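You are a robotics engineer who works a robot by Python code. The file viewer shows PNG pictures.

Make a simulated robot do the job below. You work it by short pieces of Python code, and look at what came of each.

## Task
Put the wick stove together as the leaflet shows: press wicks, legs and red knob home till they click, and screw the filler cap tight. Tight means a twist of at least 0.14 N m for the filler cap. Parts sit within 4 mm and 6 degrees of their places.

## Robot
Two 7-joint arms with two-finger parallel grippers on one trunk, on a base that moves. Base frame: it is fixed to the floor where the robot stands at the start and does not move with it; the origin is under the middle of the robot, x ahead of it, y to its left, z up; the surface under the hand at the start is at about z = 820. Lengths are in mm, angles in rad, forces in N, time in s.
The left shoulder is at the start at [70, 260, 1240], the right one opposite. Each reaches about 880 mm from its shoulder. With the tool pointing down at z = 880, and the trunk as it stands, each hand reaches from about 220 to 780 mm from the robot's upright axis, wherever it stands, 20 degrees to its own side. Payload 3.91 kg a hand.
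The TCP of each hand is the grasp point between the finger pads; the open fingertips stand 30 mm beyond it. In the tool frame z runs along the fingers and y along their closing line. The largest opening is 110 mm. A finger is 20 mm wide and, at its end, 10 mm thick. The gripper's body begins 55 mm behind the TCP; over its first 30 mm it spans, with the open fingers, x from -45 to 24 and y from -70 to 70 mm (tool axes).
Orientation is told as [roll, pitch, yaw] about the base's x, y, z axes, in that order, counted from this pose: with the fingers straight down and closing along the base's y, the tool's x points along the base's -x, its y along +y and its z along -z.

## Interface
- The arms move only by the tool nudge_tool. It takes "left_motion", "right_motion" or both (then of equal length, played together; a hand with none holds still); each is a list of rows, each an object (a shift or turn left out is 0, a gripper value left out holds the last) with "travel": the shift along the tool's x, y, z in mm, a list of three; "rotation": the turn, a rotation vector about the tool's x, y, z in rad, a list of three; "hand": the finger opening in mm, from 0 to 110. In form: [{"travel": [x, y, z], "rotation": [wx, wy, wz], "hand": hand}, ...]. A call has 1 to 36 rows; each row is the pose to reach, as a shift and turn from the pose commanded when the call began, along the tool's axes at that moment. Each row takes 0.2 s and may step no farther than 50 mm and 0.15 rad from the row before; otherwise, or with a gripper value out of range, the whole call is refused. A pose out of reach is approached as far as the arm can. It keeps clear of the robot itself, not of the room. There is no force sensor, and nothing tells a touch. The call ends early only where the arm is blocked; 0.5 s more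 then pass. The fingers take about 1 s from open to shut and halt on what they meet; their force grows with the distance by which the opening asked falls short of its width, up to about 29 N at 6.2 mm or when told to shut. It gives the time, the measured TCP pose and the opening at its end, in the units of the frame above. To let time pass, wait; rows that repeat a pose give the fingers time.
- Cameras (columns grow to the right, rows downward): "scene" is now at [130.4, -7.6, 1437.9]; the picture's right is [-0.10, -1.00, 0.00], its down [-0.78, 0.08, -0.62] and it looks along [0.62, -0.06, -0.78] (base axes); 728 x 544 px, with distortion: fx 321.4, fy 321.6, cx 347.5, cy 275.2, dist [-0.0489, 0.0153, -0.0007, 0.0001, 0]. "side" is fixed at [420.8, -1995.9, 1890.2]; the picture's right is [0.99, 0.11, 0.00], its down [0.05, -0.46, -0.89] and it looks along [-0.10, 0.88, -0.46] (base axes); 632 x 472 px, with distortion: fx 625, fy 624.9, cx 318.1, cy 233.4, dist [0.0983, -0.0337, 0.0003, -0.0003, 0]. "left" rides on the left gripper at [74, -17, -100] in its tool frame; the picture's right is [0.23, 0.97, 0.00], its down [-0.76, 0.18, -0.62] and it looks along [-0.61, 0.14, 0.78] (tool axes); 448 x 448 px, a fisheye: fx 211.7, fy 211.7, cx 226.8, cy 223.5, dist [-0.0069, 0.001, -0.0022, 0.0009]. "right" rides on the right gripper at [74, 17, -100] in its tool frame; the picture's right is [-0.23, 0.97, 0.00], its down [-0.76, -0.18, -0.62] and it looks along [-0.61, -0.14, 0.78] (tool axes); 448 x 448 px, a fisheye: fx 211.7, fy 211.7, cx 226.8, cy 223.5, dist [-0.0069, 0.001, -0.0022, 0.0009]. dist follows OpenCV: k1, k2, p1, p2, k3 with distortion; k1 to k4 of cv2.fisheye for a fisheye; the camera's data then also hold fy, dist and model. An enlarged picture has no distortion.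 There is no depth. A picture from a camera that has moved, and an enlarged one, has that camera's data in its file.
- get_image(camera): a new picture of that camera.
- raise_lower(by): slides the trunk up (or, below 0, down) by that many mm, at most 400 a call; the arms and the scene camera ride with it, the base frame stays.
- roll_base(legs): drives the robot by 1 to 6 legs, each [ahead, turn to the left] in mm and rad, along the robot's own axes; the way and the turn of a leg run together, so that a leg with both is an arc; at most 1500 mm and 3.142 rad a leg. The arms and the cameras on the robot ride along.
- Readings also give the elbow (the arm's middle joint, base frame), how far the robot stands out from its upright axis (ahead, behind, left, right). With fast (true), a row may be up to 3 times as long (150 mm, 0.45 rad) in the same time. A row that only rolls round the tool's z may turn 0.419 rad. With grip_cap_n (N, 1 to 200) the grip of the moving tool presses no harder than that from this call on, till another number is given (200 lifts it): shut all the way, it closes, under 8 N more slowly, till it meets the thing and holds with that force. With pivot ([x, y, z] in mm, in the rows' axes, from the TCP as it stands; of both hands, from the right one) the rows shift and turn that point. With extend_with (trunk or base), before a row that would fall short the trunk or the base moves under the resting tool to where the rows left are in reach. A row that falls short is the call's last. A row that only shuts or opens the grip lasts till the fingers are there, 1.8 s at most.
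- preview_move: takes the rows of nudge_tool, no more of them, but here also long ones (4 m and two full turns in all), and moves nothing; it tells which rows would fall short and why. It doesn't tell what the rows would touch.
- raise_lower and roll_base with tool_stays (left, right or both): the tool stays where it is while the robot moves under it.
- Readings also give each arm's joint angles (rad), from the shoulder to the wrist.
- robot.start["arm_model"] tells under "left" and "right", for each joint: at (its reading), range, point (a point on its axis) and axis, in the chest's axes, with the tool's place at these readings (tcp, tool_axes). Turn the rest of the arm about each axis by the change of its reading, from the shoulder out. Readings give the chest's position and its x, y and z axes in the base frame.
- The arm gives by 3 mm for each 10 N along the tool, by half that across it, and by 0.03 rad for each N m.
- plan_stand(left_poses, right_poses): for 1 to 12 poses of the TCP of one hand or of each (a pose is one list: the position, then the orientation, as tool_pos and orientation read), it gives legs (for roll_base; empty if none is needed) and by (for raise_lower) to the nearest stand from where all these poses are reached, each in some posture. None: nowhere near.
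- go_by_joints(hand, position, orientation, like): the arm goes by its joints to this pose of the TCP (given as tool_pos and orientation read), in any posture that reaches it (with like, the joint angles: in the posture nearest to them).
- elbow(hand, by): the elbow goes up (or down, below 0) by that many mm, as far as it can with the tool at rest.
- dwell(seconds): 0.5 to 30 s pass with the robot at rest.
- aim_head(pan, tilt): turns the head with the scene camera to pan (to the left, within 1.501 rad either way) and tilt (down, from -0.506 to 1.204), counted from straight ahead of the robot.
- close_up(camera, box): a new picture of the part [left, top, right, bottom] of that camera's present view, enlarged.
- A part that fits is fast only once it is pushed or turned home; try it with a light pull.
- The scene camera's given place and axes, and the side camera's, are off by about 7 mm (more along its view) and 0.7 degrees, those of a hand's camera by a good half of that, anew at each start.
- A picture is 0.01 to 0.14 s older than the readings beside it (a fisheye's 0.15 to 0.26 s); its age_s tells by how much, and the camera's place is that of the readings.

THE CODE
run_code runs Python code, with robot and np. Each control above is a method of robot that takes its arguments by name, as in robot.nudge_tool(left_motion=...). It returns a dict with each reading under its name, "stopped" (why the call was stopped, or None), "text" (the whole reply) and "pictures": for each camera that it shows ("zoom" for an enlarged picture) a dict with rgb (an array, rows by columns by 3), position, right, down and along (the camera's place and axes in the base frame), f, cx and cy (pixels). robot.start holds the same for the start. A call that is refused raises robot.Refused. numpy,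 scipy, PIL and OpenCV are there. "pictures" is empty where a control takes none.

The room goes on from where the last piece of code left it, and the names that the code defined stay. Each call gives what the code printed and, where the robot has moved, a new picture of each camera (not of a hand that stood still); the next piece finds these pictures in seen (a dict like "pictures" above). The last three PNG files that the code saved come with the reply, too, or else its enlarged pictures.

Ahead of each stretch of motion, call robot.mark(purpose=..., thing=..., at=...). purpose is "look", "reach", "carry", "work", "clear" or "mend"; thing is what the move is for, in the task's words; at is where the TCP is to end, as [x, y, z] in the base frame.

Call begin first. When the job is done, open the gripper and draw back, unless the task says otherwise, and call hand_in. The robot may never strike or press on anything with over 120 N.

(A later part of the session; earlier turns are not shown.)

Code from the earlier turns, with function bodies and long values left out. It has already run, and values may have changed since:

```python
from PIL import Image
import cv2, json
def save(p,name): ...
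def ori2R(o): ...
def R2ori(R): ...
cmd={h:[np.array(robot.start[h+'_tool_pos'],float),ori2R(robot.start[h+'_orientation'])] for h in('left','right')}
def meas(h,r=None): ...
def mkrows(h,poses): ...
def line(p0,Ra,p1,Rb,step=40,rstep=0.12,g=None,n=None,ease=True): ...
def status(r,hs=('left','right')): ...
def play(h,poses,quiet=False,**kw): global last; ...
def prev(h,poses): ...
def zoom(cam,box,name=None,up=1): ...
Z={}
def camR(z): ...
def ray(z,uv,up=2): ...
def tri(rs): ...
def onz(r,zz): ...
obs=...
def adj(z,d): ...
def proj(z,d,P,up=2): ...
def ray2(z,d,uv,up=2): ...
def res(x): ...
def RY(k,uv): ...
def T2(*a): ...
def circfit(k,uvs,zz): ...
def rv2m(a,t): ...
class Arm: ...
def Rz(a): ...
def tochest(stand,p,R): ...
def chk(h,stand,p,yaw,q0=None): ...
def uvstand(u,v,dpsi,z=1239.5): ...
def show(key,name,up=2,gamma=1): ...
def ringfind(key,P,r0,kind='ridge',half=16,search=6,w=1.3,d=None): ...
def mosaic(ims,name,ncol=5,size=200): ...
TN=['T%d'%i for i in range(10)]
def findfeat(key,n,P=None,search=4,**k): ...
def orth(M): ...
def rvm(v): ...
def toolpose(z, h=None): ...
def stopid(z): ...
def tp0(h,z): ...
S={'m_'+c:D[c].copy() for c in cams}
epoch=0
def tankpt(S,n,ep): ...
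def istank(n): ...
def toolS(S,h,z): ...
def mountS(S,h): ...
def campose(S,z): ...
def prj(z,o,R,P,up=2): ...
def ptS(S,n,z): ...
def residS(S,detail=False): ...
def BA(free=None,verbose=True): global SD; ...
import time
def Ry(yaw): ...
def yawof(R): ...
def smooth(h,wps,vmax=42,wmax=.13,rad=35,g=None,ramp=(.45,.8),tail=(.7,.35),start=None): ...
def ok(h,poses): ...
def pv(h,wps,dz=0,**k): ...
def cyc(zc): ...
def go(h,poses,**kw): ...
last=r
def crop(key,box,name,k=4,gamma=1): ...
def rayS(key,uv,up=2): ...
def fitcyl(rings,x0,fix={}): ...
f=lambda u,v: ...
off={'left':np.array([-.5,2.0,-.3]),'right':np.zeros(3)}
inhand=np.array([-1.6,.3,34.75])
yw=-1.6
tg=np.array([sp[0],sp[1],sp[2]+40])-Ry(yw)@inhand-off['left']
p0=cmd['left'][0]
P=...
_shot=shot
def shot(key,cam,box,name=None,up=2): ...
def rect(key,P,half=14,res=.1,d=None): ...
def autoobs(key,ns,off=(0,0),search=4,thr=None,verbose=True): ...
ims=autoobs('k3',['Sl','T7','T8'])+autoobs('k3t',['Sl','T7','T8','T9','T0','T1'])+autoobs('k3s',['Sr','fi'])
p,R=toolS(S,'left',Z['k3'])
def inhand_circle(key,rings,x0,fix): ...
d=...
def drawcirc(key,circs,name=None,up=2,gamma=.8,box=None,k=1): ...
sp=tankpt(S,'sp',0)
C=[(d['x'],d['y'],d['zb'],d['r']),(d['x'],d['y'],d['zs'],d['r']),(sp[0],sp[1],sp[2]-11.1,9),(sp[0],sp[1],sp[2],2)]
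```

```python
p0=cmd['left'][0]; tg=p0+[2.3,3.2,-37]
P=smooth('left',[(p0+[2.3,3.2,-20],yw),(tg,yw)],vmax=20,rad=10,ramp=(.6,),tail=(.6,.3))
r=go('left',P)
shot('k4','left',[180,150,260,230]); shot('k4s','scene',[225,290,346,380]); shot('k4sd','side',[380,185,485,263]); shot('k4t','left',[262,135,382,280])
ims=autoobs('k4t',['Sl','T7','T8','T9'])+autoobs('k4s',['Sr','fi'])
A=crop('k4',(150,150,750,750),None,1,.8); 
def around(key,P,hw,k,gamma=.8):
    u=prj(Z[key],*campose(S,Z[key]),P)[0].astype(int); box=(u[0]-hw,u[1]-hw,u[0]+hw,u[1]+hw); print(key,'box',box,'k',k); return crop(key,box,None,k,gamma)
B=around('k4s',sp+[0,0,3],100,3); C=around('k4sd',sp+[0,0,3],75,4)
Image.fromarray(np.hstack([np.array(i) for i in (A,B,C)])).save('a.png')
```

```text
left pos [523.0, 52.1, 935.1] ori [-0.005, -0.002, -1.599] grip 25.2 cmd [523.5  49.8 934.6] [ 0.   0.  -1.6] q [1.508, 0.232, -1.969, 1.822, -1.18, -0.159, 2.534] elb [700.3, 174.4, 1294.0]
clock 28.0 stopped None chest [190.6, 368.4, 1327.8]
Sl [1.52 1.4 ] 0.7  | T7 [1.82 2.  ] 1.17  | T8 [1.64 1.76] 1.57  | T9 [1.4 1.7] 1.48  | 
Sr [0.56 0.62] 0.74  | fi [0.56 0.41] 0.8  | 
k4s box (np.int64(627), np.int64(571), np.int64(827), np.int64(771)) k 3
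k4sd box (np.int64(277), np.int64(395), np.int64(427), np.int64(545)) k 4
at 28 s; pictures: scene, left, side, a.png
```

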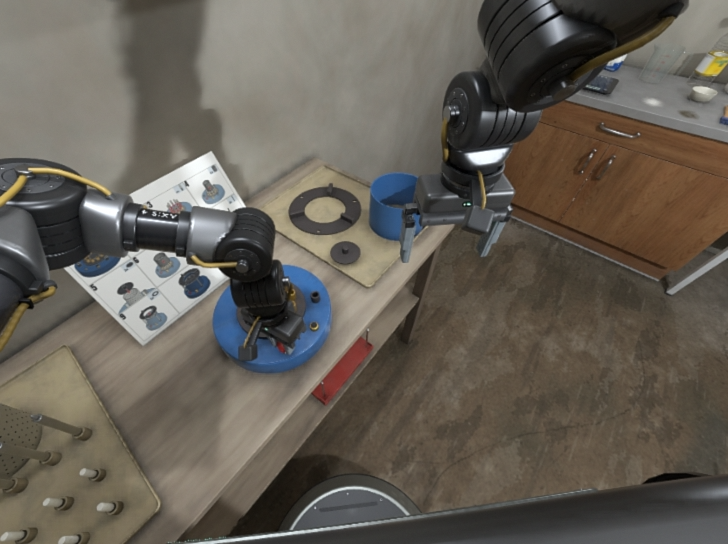

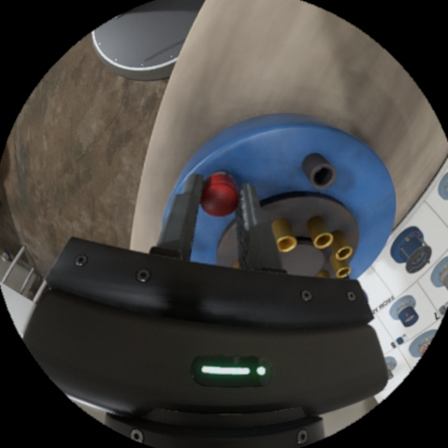

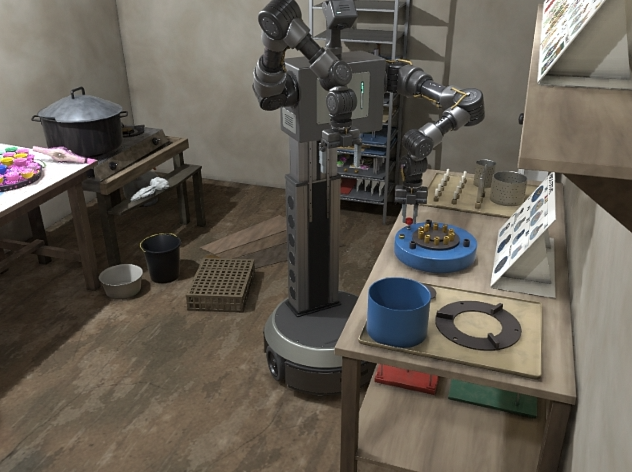

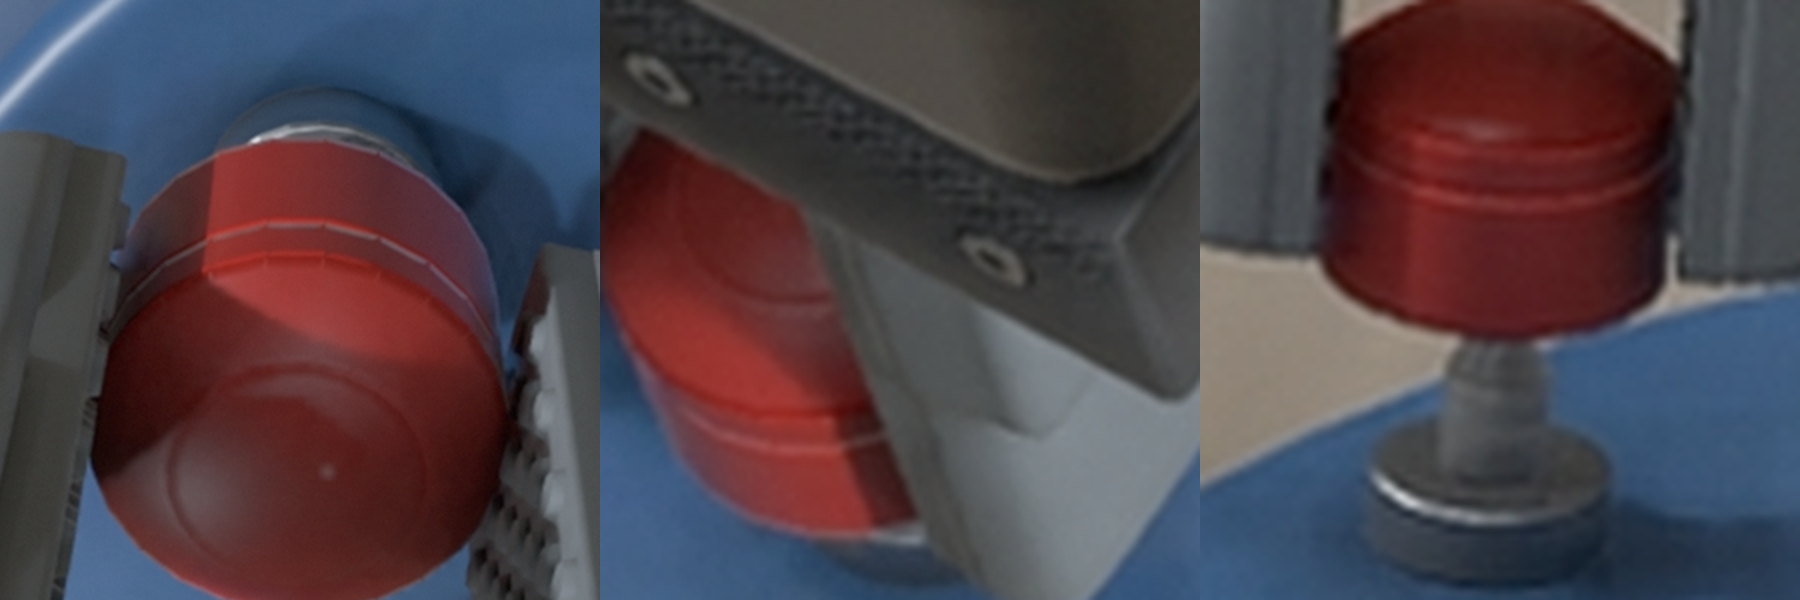

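```python
BA(verbose=False)
a=lambda u,v:(150+u,150+v); b=lambda u,v:(627+(u-600+.5)/3-.5,571+(v+.5)/3-.5); c=lambda u,v:(277+(u-1200+.5)/4-.5,395+(v+.5)/4-.5)
rings=[('zb','r','k4',[a(168,182),a(218,151),a(272,138),a(331,140),a(388,158),a(437,192),a(470,225)]),('zs','r','k4',[a(300,255),a(205,273),a(400,280),a(90,460),a(508,440),a(150,562),a(460,565)]),
 ('zb','r','k4s',[b(690,472),b(750,516),b(830,538),b(900,527)]),('zb','r','k4sd',[c(1321,250),c(1345,296),c(1400,326),c(1490,341),c(1590,334),c(1650,304),c(1667,270)])]
d=fitcyl(rings,dict(x=520,y=46,zs=915,zb=900,r=13)); print(d); print(fitcyl(rings,dict(x=520,y=46,zs=915,zb=900),dict(r=13)))
col=fitcyl([('zb','r','k4',[a(230,125),a(270,95),a(320,86),a(380,105),a(415,140)]),('zb','r','k4s',[b(830,555),b(870,578),b(930,582)]),('zb','r','k4sd',[c(1362,520),c(1400,565),c(1490,584),c(1570,570),c(1606,535)])],dict(x=520,y=46,zb=880,r=9)); print(col)
p,R=toolS(S,'left',Z['k4']); print(p,tankpt(S,'sp',0),R.T@(np.array([d['x'],d['y'],d['zb']])-p),p-cmd['left'][0])
```

```text
{'x': 521.58, 'y': 49.56, 'zs': 917.11, 'zb': 900.68, 'r': 12.93, 'rms': 0.25}
{'x': 521.58, 'y': 49.5, 'zs': 917.02, 'zb': 900.75, 'rms': 0.25}
{'x': 522.38, 'y': 47.49, 'zb': 879.76, 'r': 8.92, 'rms': 0.15}
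[521.73  50.72 934.98] [522.41  47.47 895.54] [-1.06  0.05 34.3 ] [-1.78  0.9   0.39]
at 28 s; pictures: none, as the robot has not moved
```

```python
p0=cmd['left'][0].copy(); q=p0+[.8,-1.7,0]
robot.mark(purpose='work',thing='red knob',at=(q-[0,0,16]).tolist())
P=[(q-[0,0,dz],Ry(yw),None) for dz in (1,3.5,6,9,12,15,18,21,23,23)]
r=go('left',P)
def look3(tag,Pw,lbox=(180,150,260,230),hw=(100,75),name='a.png'):
    shot(tag,'left',lbox); 
    u=full_uv('scene',Pw); shot(tag+'s','scene',[u[0]-60,u[1]-45,u[0]+61,u[1]+45]); u=full_uv('side',Pw); shot(tag+'sd','side',[u[0]-52,u[1]-39,u[0]+53,u[1]+39])
    A=crop(tag,(148,148,748,748),None,1,.8); B=around(tag+'s',Pw,hw[0],300//hw[0]); C=around(tag+'sd',Pw,hw[1],300//hw[1])
    Image.fromarray(np.hstack([np.array(i) for i in (A,B,C)])).save(name)
def full_uv(cam,Pw):
    z=dict(robot.get_image(camera=cam)['pictures'][cam]); z['cam']=cam; z['read']=last
    o,R=campose(S,z); q=(np.array(Pw)-o)@R
    if z.get('model')=='fisheye':
        uv=cv2.fisheye.projectPoints(q.reshape(1,1,3),np.zeros(3),np.zeros(3),np.array([[z['f'],0,z['cx']],[0,z['f'],z['cy']],[0,0,1]]),np.array(z['dist'],float))[0]
    else: uv=cv2.projectPoints(q.reshape(1,1,3),np.zeros(3),np.zeros(3),np.array([[z['f'],0,z['cx']],[0,z['f'],z['cy']],[0,0,1]]),np.array(z['dist'],float))[0]
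    return uv.ravel()
look3('k5',sp-[0,0,5])
```

```text
left pos [521.7, 48.9, 919.3] ori [0.004, -0.006, -1.601] grip 25.2 cmd [524.3  48.1 911.6] [ 0.   0.  -1.6] q [1.475, 0.223, -1.979, 1.78, -1.166, -0.183, 2.501] elb [698.9, 174.5, 1279.0]
clock 30.1 stopped None chest [190.1, 370.8, 1328.3]
k5s box (np.int64(628), np.int64(437), np.int64(828), np.int64(637)) k 3
k5sd box (np.int64(553), np.int64(398), np.int64(703), np.int64(548)) k 4
at 30 s; pictures: scene, left, side, a.png
```

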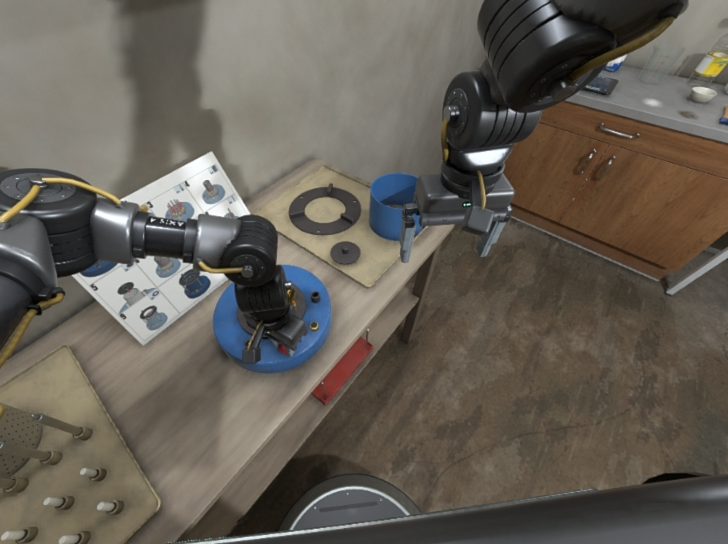

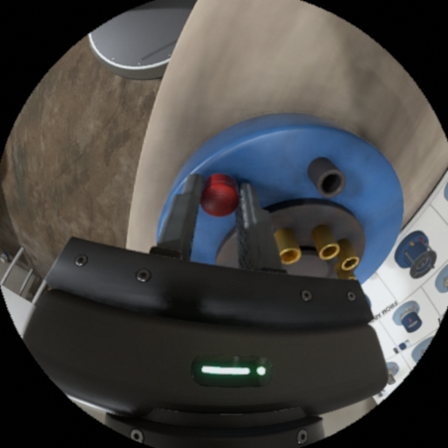

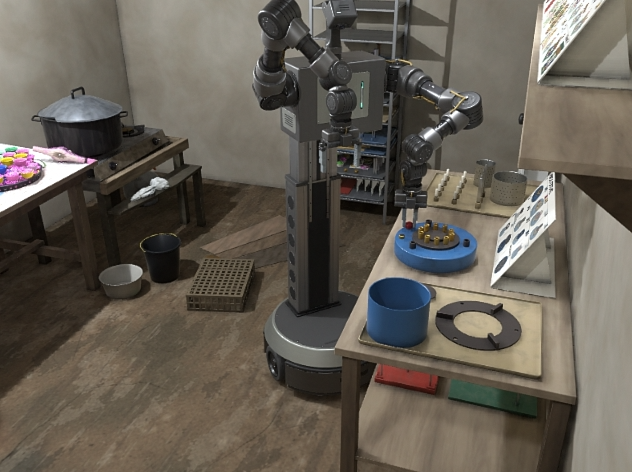

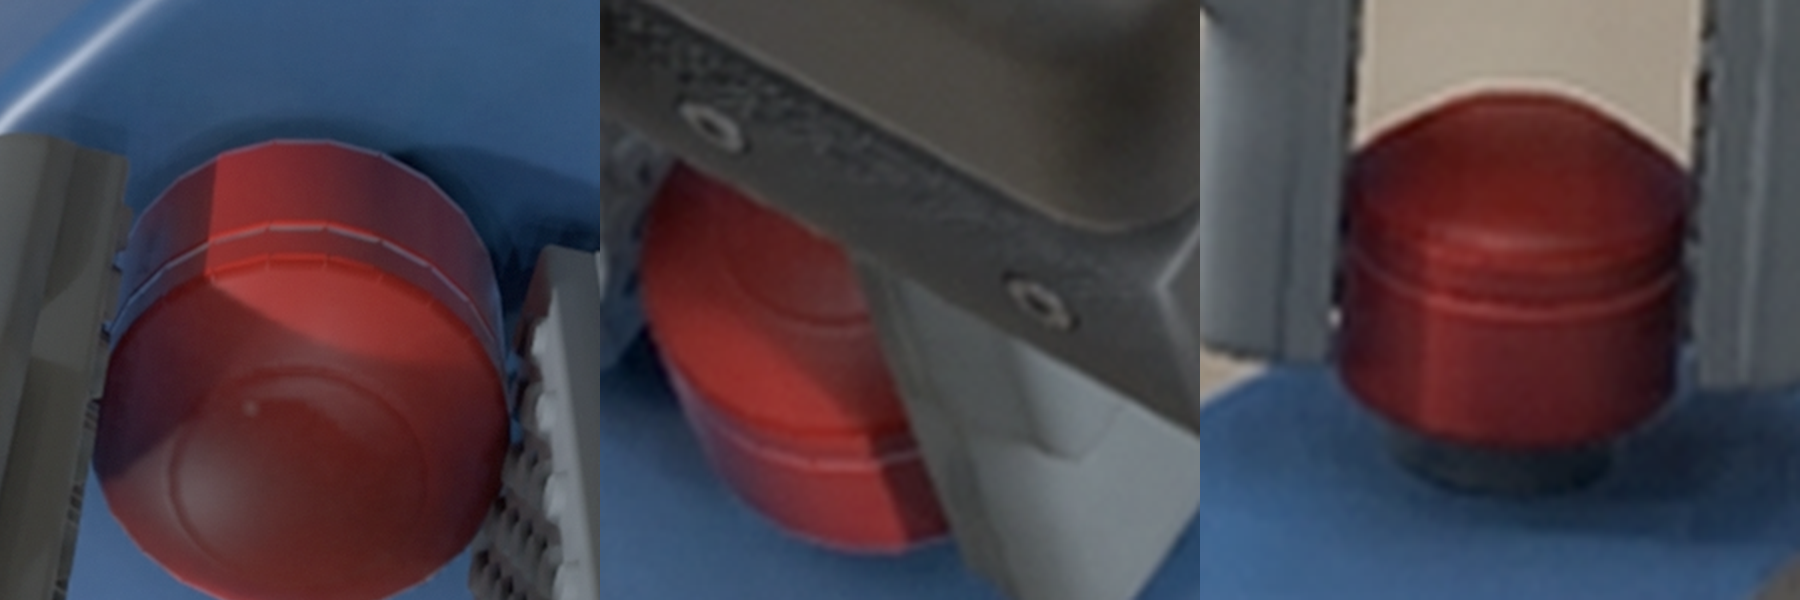

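```python
robot.mark(purpose='work',thing='red knob',at=[q[0],q[1],921])
P=[(np.array([q[0],q[1],zz]),Ry(yw),None) for zz in (915,918.5,920,921,921)]
r=go('left',P)
look3('k6',sp-[0,0,5])
def shift(k1,k2,P,hw=14):
    u=prj(Z[k1],*campose(S,Z[k1]),P,1)[0].astype(int); a,b=[np.asarray(Z[k]['rgb']).astype(np.float32).mean(2) for k in(k1,k2)]
    t=a[u[1]-hw:u[1]+hw,u[0]-hw:u[0]+hw]; W=np.array([[1,0,u[0]-hw],[0,1,u[1]-hw]],np.float32)
    cc,W=cv2.findTransformECC(t,b,W,cv2.MOTION_TRANSLATION,(3,100,1e-5),None,3)
    z=Z[k1]; dist=(np.array(P)-z['position'])@z['along']
    return (W[:,2]-[u[0]-hw,u[1]-hw]-[Z[k2]['cx']-z['cx'],Z[k2]['cy']-z['cy']])*dist/z['f'],round(cc,3)
print('knob',shift('k5sd','k6sd',sp-[0,12,3]),'filler',shift('k5sd','k6sd',tankpt(S,'fi',0)),'Sl',shift('k5sd','k6sd',tankpt(S,'Sl',0)))
```

```text
left pos [521.8, 48.9, 919.3] ori [0.001, -0.003, -1.601] grip 24.9 cmd [524.3  48.1 921. ] [ 0.   0.  -1.6] q [1.477, 0.223, -1.977, 1.789, -1.171, -0.185, 2.508] elb [698.9, 174.5, 1279.0]
clock 31.2 stopped None chest [190.7, 368.8, 1327.9]
k6s box (np.int64(628), np.int64(437), np.int64(828), np.int64(637)) k 3
k6sd box (np.int64(553), np.int64(398), np.int64(703), np.int64(548)) k 4
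knob (array([-0.07,  0.02]), 0.989) filler (array([ 0.05, -0.01]), 0.998) Sl (array([ 0.02, -0.  ]), 0.999)
at 31 s; pictures: scene, side, a.png
```

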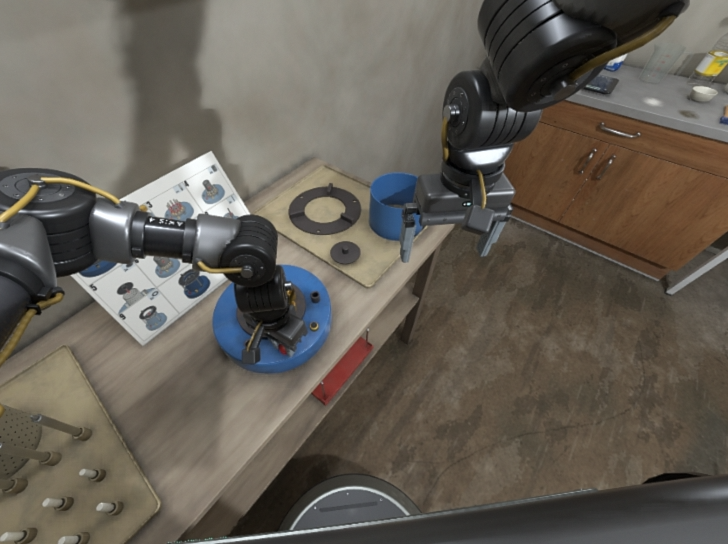

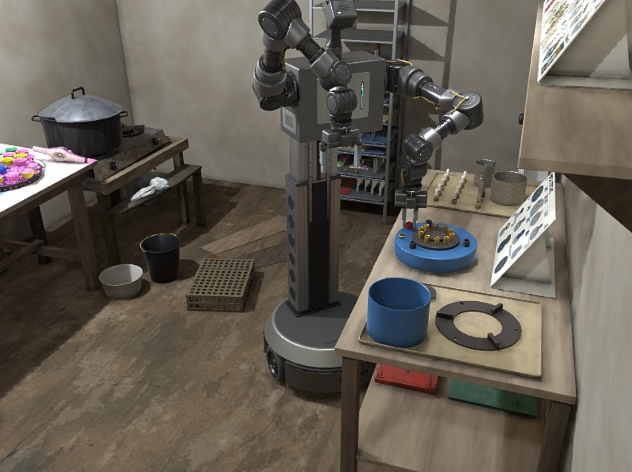

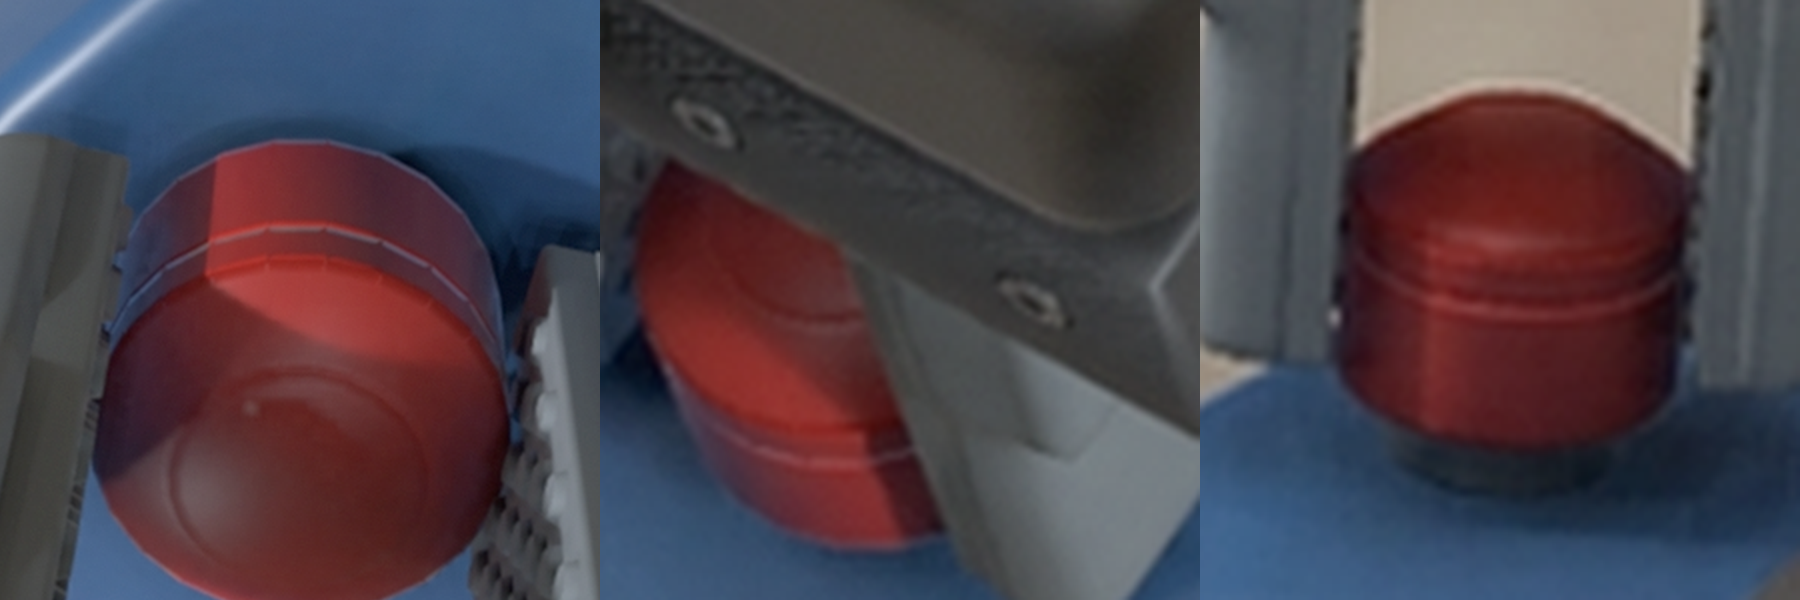

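```python
V1=[(769,258),(764,332),(726,407),(660,449),(591,453),(532,418),(497,351),(506,274),(540,200),(604,150),(679,147),(740,184)]
V2=[(650,465),(622,595),(547,695),(440,757),(328,765),(238,716),(197,500),(268,380),(385,302),(515,292),(613,352)]
f=lambda u,v:(930+(u-600)/6,v/6)
cp=fitcyl([('zs','r','k1b',V1),('zs','r','k2cap',V2),('zs','r','sf',[f(685,125),f(985,243),f(1135,192)]),('zb','rb','sf',[f(960,505),f(1090,528),f(1250,495),f(1415,412)]),('zb','rb','k1b',[(620,126),(550,154),(505,208),(484,280)]),('zb','rb','k2cap',[(380,240),(285,268),(215,325),(155,432),(145,495)]),
 ('zt','rt','k1b',[(526,283),(556,218),(612,182),(675,178),(750,275),(617,436),(560,406),(720,385)]),('zt','rt','k2cap',[(240,513),(300,412),(398,350),(505,345),(590,395),(622,488),(232,617)])],dict(x=975,y=612,zs=842,zb=825,zt=846,r=15,rt=12,rb=14)); print(cp)
for k,V in(('k1b',V1),('k2cap',V2)):
    w=np.array([onz(rayS(k,u),cp['zs']) for u in V])[:,:2]; A=np.c_[2*w,np.ones(len(w))]; s=np.linalg.lstsq(A,(w**2).sum(1),rcond=None)[0]; w=w-s[:2]
    print(k,s[:2],np.degrees(np.arctan2(w[:,1],w[:,0]))%30)
print(fitcyl([('zt','rt','k3s',[(1028,577),(1028,641),(995,609),(1062,609)]),('zt','rt','k3sd',[(238,602),(290,604),(263,592),(263,614)]),('zb','r','k3s',[(1033,677),(1000,663),(1066,660)]),('zb','r','k3sd',[(262,655),(228,640),(295,642)])],dict(x=495,y=-30,zt=892,zb=880,rt=7,r=9.5)),tankpt(S,'fi',0))
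```

```text
{'x': 978.18, 'y': 614.52, 'zs': 840.63, 'zb': 824.23, 'zt': 841.4, 'r': 14.6, 'rt': 12.0, 'rb': 14.82, 'rms': 0.58}
k1b [977.36 614.61] [13.33 15.82 14.71 13.24 12.44 11.38 10.36 11.79 12.72 13.29 13.37 14.03]
k2cap [979.21 614.48] [14.07 12.79 13.9  13.59 13.06 12.93 13.42 13.29 13.39 13.11 13.79]
{'x': 496.11, 'y': -28.07, 'zt': 891.49, 'zb': 879.46, 'rt': 7.5, 'r': 9.68, 'rms': 0.22} [495.96 -27.97 891.19]
at 31 s; pictures: none, as the robot has not moved
```

```python
p0=cmd['left'][0].copy()
robot.mark(purpose='clear',thing='red knob',at=[p0[0],p0[1],960])
play('left',[(p0-[0,0,1.5],Ry(yw),None),(p0-[0,0,1.5],Ry(yw),46)],quiet=True)
yc=.494; tg=np.array([978.3,614.5,890])-[-.3,1.6,.3]
robot.mark(purpose='reach',thing='filler cap',at=(tg-[0,0,32]).tolist())
P=smooth('left',[([p0[0],p0[1],985],yw),([690,140,1000],-1.15),([870,280,1000],-.6),([990,440,992],-.05),([tg[0],tg[1],990],yc),(tg,yc)],rad=[40,70,70,70,35])
print(len(P)); r=go('left',P)
shot('c1','left',[183,135,263,215]); show('c1','a.png',2,.7)
```

```text
24
left pos [977.2, 613.5, 891.1] ori [0.001, -0.002, 0.497] grip 45.9 cmd [978.6 612.9 889.7] [0.   0.   0.49] q [1.494, 1.538, -2.347, 1.101, -0.773, 0.342, 2.77] elb [780.2, 631.1, 1301.5]
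clock 38.1 stopped None chest [191.1, 369.3, 1323.7]
at 38 s; pictures: scene, left, side, a.png
```

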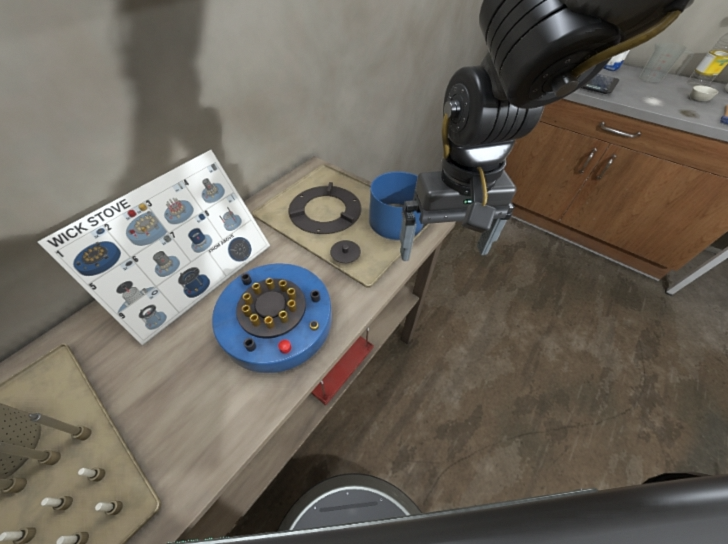

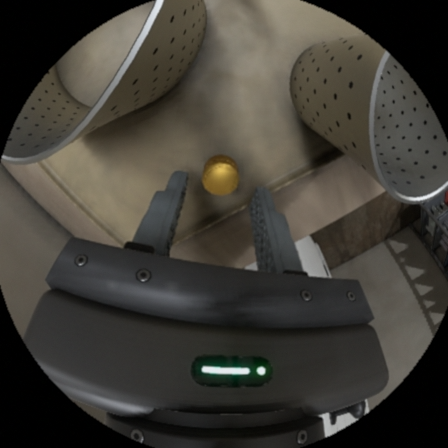

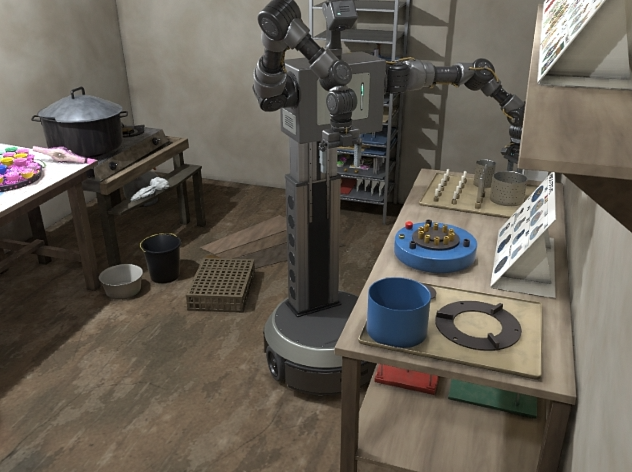

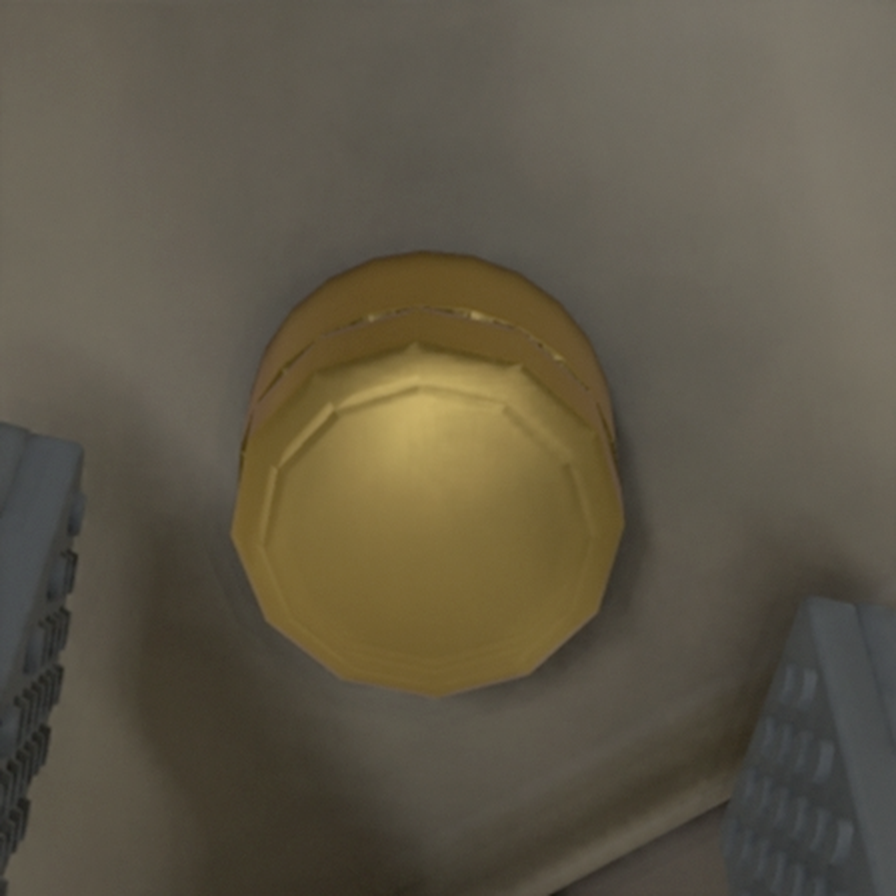

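```python
V3=[(625,523),(598,612),(530,675),(436,698),(342,680),(265,620),(231,536),(316,377),(415,344),(519,365),(597,432)]
B3=[(425,250),(373,259),(322,281),(285,318),(480,258),(530,280),(572,318),(598,360)]
p,R=toolS(S,'left',Z['c1'])
for fx in (dict(zs=840.6,zb=824.2),dict(r=14.6,rb=14.6)):
    d=fitcyl([('zs','r','c1',V3),('zb','rb','c1',B3)],dict(x=975,y=612,zs=842,zb=825,r=15,rb=14),fx); d.update(fx); print(d,p,R.T@(np.array([d['x'],d['y'],d['zb']])-p))
shot('c1in','left',[285,30,448,205],'a.png'); shot('c1out','left',[0,0,215,170],None)
Z['c1full']=dict(robot.get_image(camera='left')['pictures']['left'],cam='left',read=Z['c1']['read'],epoch=0)
shot('c1s','scene',[205,262,340,375])
ims=autoobs('c1s',TN+['Sf','Sl','Sr','fi'])
```

```text
{'x': 979.52, 'y': 614.42, 'r': 14.62, 'rb': 15.01, 'rms': 0.12, 'zs': 840.6, 'zb': 824.2} [978.29 613.4  890.68] [-1.37  0.32 66.48]
{'x': 979.49, 'y': 614.42, 'zs': 840.73, 'zb': 822.75, 'rms': 0.08, 'r': 14.6, 'rb': 14.6} [978.29 613.4  890.68] [-1.34  0.34 67.93]
T0 [0.02 0.14] 1.59  | T1 [-0.1   0.26] 1.59  | T2 [-0.07  0.35] 1.59  | T3 [-0.07  0.26] 1.59  | T4 [-0.01  0.14] 1.59  | T5 [-0.01  0.38] 1.59  | T6 [-0.19 -0.04] 1.6  | T7 [0.02 0.14] 1.55  | T8 [ 0.02 -0.01] 1.6  | T9 [-0.01  0.29] 1.6  | Sf [0.02 0.44] 0.75  | Sl [0.08 0.41] 0.7  | Sr [0.02 0.2 ] 0.77  | fi [ 0.17 -0.07] 0.8  |
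at 38 s; pictures: a.png
```

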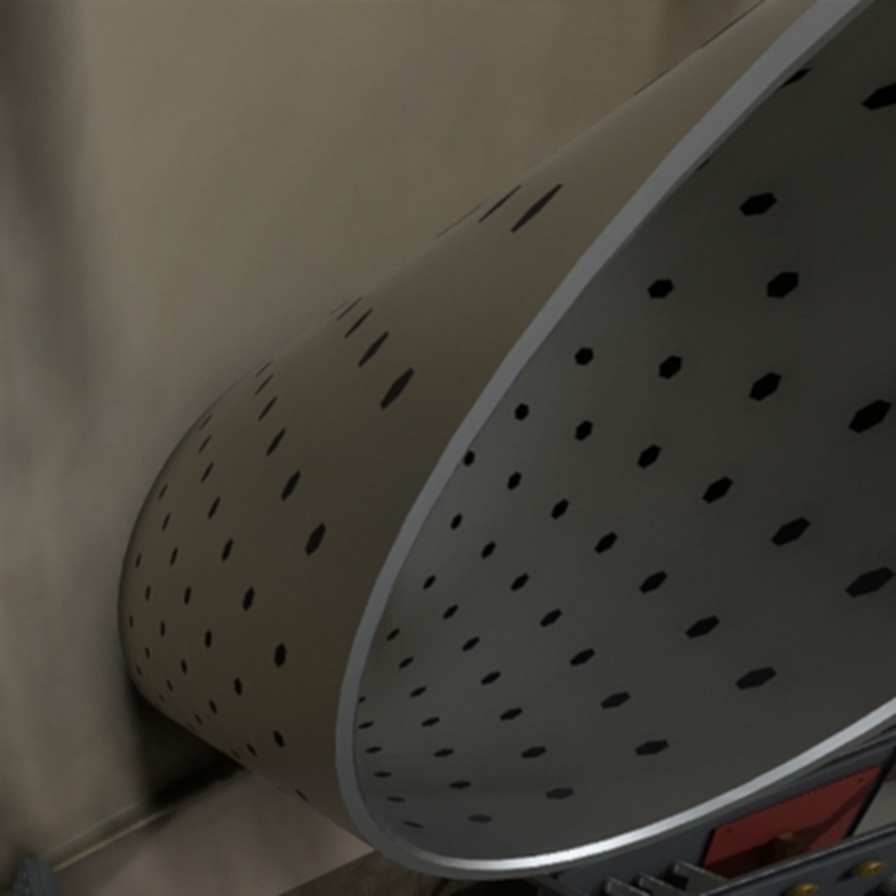

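```python
p0=cmd['left'][0].copy(); q=p0+Ry(yc)@np.array([-1.35,.33,0])
P=smooth('left',[(q-[0,0,14],yc),(q-[0,0,32],yc)],vmax=16,rad=8,ramp=(.7,),tail=(.5,)); P.append((P[-1][0],Ry(yc),0))
r=go('left',P)
shot('c2','left',[180,150,260,230]); show('c2','a.png',2,.7)
```

```text
left pos [977.6, 614.2, 858.1] ori [0.001, -0.002, 0.497] grip 27.6 cmd [979.6 613.8 857.7] [0.   0.   0.49] q [1.319, 1.454, -2.395, 1.044, -0.55, 0.429, 2.906] elb [787.5, 609.4, 1284.3]
clock 40.1 stopped None chest [191.0, 369.3, 1323.7]
at 40 s; pictures: scene, left, side, a.png
```

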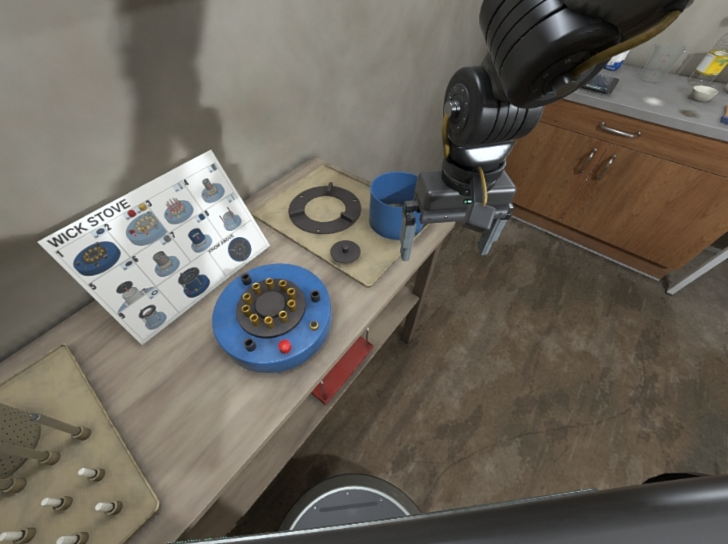

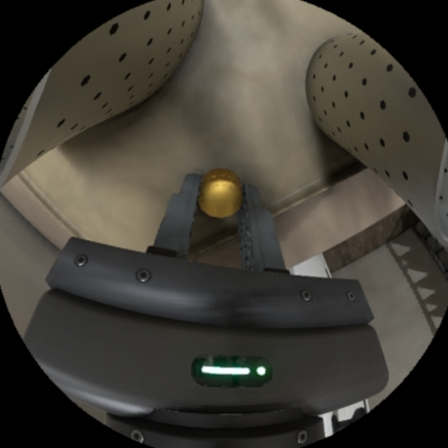

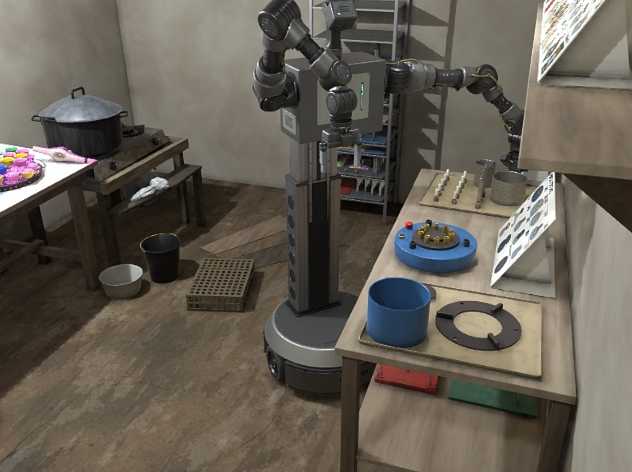

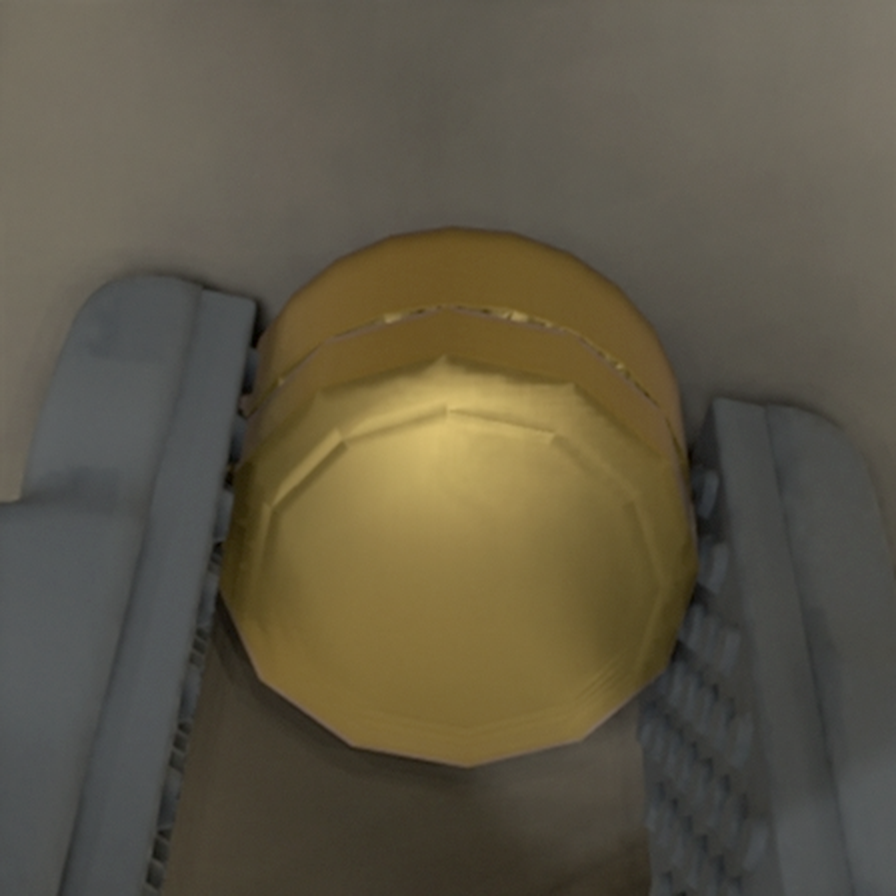

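```python
V4=[(698,570),(668,667),(584,740),(468,767),(350,745),(260,678),(219,585),(323,392),(445,355),(573,384)]
B4=[(455,226),(392,235),(328,262),(285,303),(518,233),(577,258),(630,302),(665,352)]
d,ih=inhand_circle('c2',[('zs','r',V4),('zb','rb',B4)],dict(x=975,y=612,zs=842,zb=825,rb=14.8),dict(r=14.6)); print(d,ih)
d,ih=inhand_circle('c2',[('zs','r',V4),('zb','rb',B4)],dict(x=975,y=612,zs=842,zb=825),dict(r=14.6,rb=14.6)); print(d,ih)
inhand=np.array([ih['zs'][0],ih['zs'][1],34.5])
fi=tankpt(S,'fi',0); yw=-1.27
tg=fi+[0,0,7]-Ry(yw)@inhand-np.array([-1.5,-.5,.3])
robot.mark(purpose='carry',thing='filler cap',at=(tg-[0,0,10]).tolist())
p0=cmd['left'][0]
P=smooth('left',[([p0[0],p0[1],992],yc),([985,440,995],-.05),([870,280,1000],-.6),([680,110,1000],-1.1),([tg[0],tg[1],985],yw),(tg,yw)],rad=[35,70,70,70,35],tail=(.7,.4,.2))
print(len(P)); r=go('left',P)
look3('c3',fi+[0,0,2])
```

```text
{'x': 978.39, 'y': 614.64, 'zs': 840.59, 'zb': 822.73, 'rb': 14.57, 'rms': 0.07} {'zs': array([ 0.61,  0.14, 17.71]), 'zb': array([ 0.64,  0.14, 35.57])}
{'x': 978.4, 'y': 614.65, 'zs': 840.57, 'zb': 822.78, 'rms': 0.07} {'zs': array([ 0.6 ,  0.15, 17.73]), 'zb': array([ 0.63,  0.15, 35.52])}
27
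left pos [496.4, -27.6, 933.8] ori [0.001, -0.004, -1.269] grip 27.6 cmd [497.5 -28.1 932.4] [ 0.    0.   -1.27] q [1.491, 0.051, -1.922, 1.485, -1.211, -0.054, 2.733] elb [647.2, 130.9, 1281.5]
clock 46.7 stopped None chest [190.8, 369.0, 1323.7]
c3s box (np.int64(626), np.int64(439), np.int64(826), np.int64(639)) k 3
c3sd box (np.int64(553), np.int64(398), np.int64(703), np.int64(548)) k 4
at 47 s; pictures: scene, left, side, a.png
```

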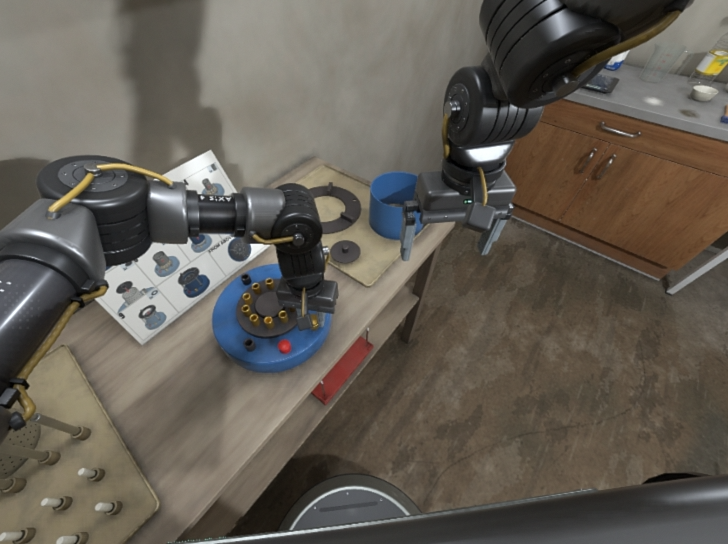

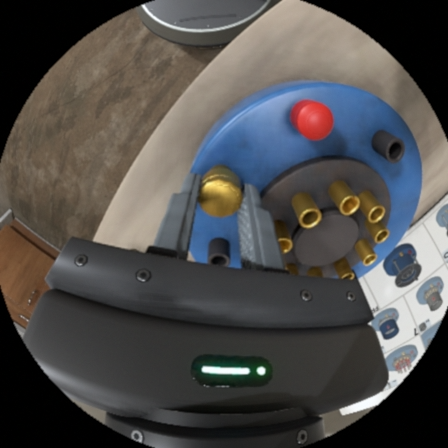

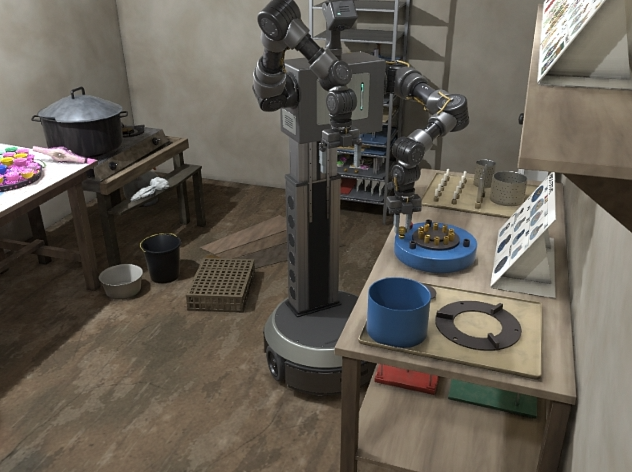

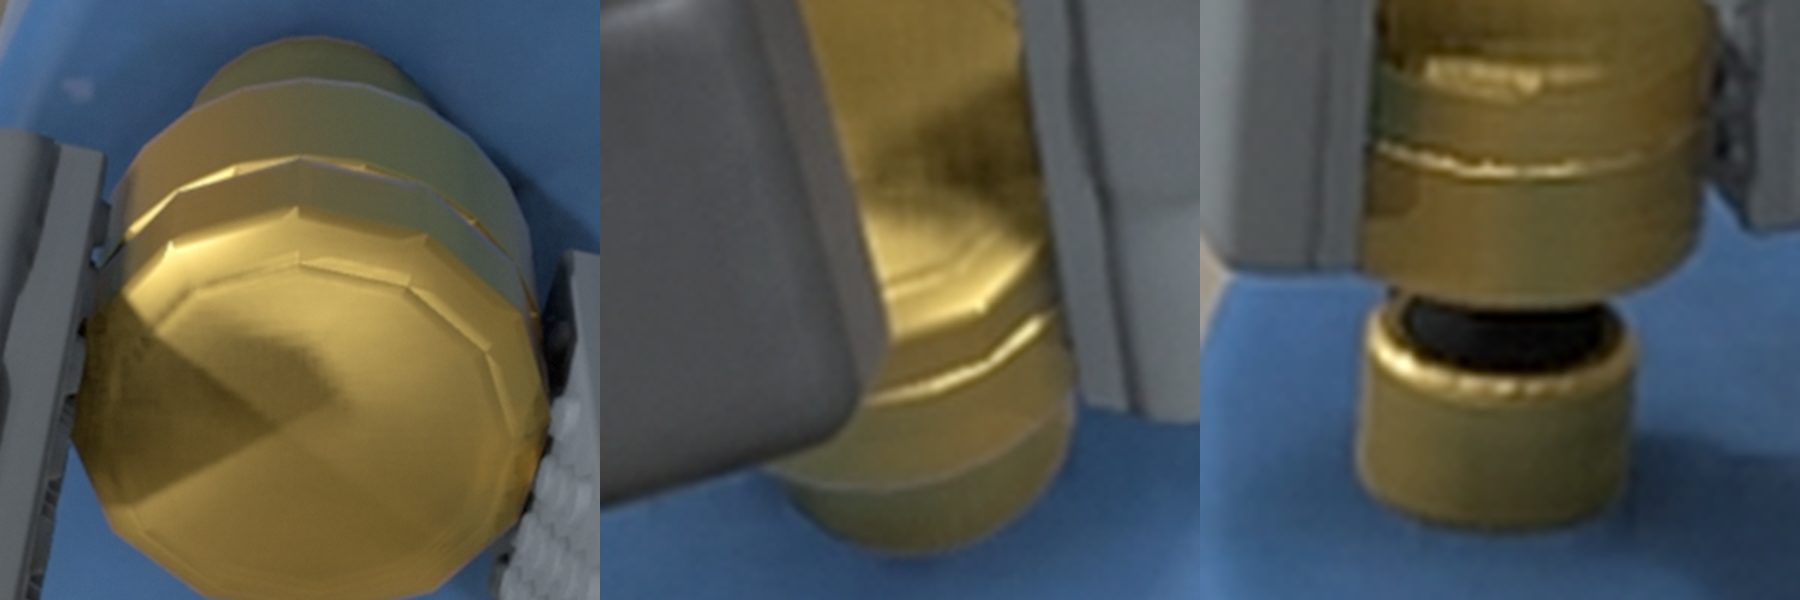

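```python
shot('c3t','left',[270,125,410,260]); ims=autoobs('c3t',['Sl','T6','T7','T8','T9'])+autoobs('c3s',['T6','T7'])
t=time.time(); BA(); print(time.time()-t)
def maps(bs,bd,ks=3,kd=4):
    return (lambda u,v:(148+u,148+v)),(lambda u,v:(bs[0]+(u-600+.5)/ks-.5,bs[1]+(v+.5)/ks-.5)),(lambda u,v:(bd[0]+(u-1200+.5)/kd-.5,bd[1]+(v+.5)/kd-.5))
a,b,c=maps((626,439),(553,398))
cap=fitcyl([('zb','r','c3',[a(138,156),a(181,114),a(244,88),a(307,78),a(370,85),a(430,110),a(482,154),a(518,204)]),('zb','r','c3s',[b(790,478),b(870,492),b(950,478),b(1030,437),b(1068,395)]),('zb','r','c3sd',[c(1380,281),c(1450,301),c(1530,307),c(1620,296),c(1685,266)])],dict(x=496,y=-28,zb=898,r=14.6)); print(cap)
nk=fitcyl([('zb','r','c3',[a(228,62),a(275,40),a(322,35),a(370,48),a(410,78)]),('zb','r','c3s',[b(800,510),b(850,543),b(910,553),b(980,537),b(1045,485)]),('zb','r','c3sd',[c(1358,470),c(1400,512),c(1490,534),c(1580,520),c(1625,485)])],dict(x=496,y=-28,zb=880,r=9.7)); print(nk)
p,R=toolS(S,'left',Z['c3']); print(p,p-cmd['left'][0],R.T@(np.array([cap['x'],cap['y'],cap['zb']])-p),tankpt(S,'fi',0))
```

```text
Sl [1.07 0.83] 0.63  | T6 [ 0.95 -0.01] 1.51  | T7 [1.16 0.17] 1.24  | T8 [1.52 0.29] 1.37  | T9 [1.7  0.29] 1.26  | 
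T6 [-0.01  0.32] 1.57  | T7 [0.08 0.11] 1.36  | 
sc_tank 0.72 ; sd_tank 0.7 ; r_tank 1.12 ; sc_tray 0.49 ; sd_tray 0.53 ; l_tray 0.54 ; lf1 0.43 ; lf2 0.59 ; sf 0.74 ; s1_tank 0.49 ; s1_l 1.06 ; s1_r 0.47 ; k1c 2.01 ; k2 0.58 ; k3 0.41 ; k3t 0.53 ; k3s 0.53 ; k4t 0.79 ; k4s 0.25 ; c1s 0.46 ; c3t 0.28 ; c3s 0.39 ; 
cost 52.77276282617797 436
m_scene [-1.18 -1.82  4.45] [ 0.01 -0.25  0.76] sd [0.98 1.11 1.16] [0.09 0.08 0.07]
m_side [-3.06 -0.99  7.54] [0.5  0.28 0.18] sd [3.08 2.54 5.06] [0.07 0.08 0.11]
m_left [3.13 0.38 3.07] [-0.2   0.39  0.33] sd [0.25 0.39 0.48] [0.09 0.09 0.05]
m_right [1.47 2.57 2.2 ] [-0.26  0.08 -0.08] sd [1.13 1.4  1.35] [0.18 0.16 0.13]
fing [ 9.7  30.02  0.69] sd [0.06 0.49 0.09]
tankdim [ 54.01 105.84 116.78 116.77 913.22 900.9  891.62 895.93  -0.63  -3.42   2.17] sd [0.12 0.23 0.29 0.31 0.74 0.76 0.81 0.82 0.   0.   0.  ]
tank0 [612.77 -26.42   0.29] sd [0.44 0.44 0.  ]
4.185899257659912
{'x': 495.75, 'y': -26.14, 'zb': 899.25, 'r': 13.92, 'rms': 0.35}
{'x': 496.03, 'y': -27.71, 'zb': 879.67, 'r': 9.51, 'rms': 0.15}
[496.9  -28.4  932.68] [-0.6  -0.31  0.29] [ 2.65 -0.48 33.42] [496.01 -27.87 891.62]
at 47 s; pictures: 121_zoom.png
```

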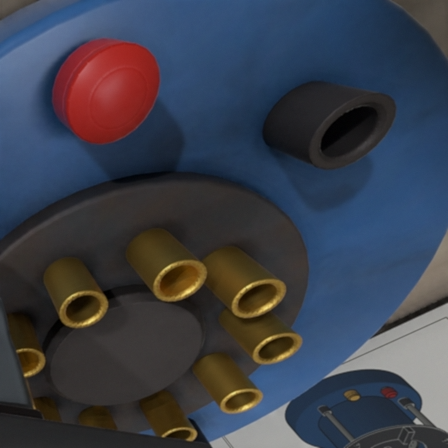

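```python
rings=[('zb','r','c3',[a(138,156),a(181,114),a(244,88),a(307,78),a(370,85),a(430,110),a(482,154),a(518,204)]),('zb','r','c3s',[b(790,478),b(870,492),b(950,478),b(1030,437),b(1068,395)]),('zb','r','c3sd',[c(1380,281),c(1450,301),c(1530,307),c(1620,296),c(1685,266)])]
for rr in (14.2,14.6): print(fitcyl(rings,dict(x=496,y=-28,zb=898),dict(r=rr)))
print(fitcyl(rings[1:],dict(x=496,y=-28,zb=898),dict(r=14.4)))
def over3(tag,C,bs,bd,name,ks=3,kd=4):
    A=drawcirc(tag,C,box=(148,148,748,748)); B=drawcirc(tag+'s',C,box=(bs[0],bs[1],bs[0]+600//ks,bs[1]+600//ks),k=ks); Cc=drawcirc(tag+'sd',C,box=(bd[0],bd[1],bd[0]+600//kd,bd[1]+600//kd),k=kd)
    Image.fromarray(np.hstack([A,B,Cc])).save(name)
w=p+R@np.array([.62,.15,35.5])
over3('c3',[(w[0],w[1],w[2],14.6),(496.03,-27.71,879.67,9.51)],(626,439),(553,398),'a.png')
over3('c3',[(cap['x'],cap['y'],cap['zb'],cap['r'])],(626,439),(553,398),'b.png')
```

```text
{'x': 495.79, 'y': -26.33, 'zb': 899.54, 'rms': 0.35}
{'x': 495.85, 'y': -26.61, 'zb': 899.95, 'rms': 0.38}
{'x': 495.54, 'y': -26.05, 'zb': 899.56, 'rms': 0.07}
at 47 s; pictures: a.png, b.png
```

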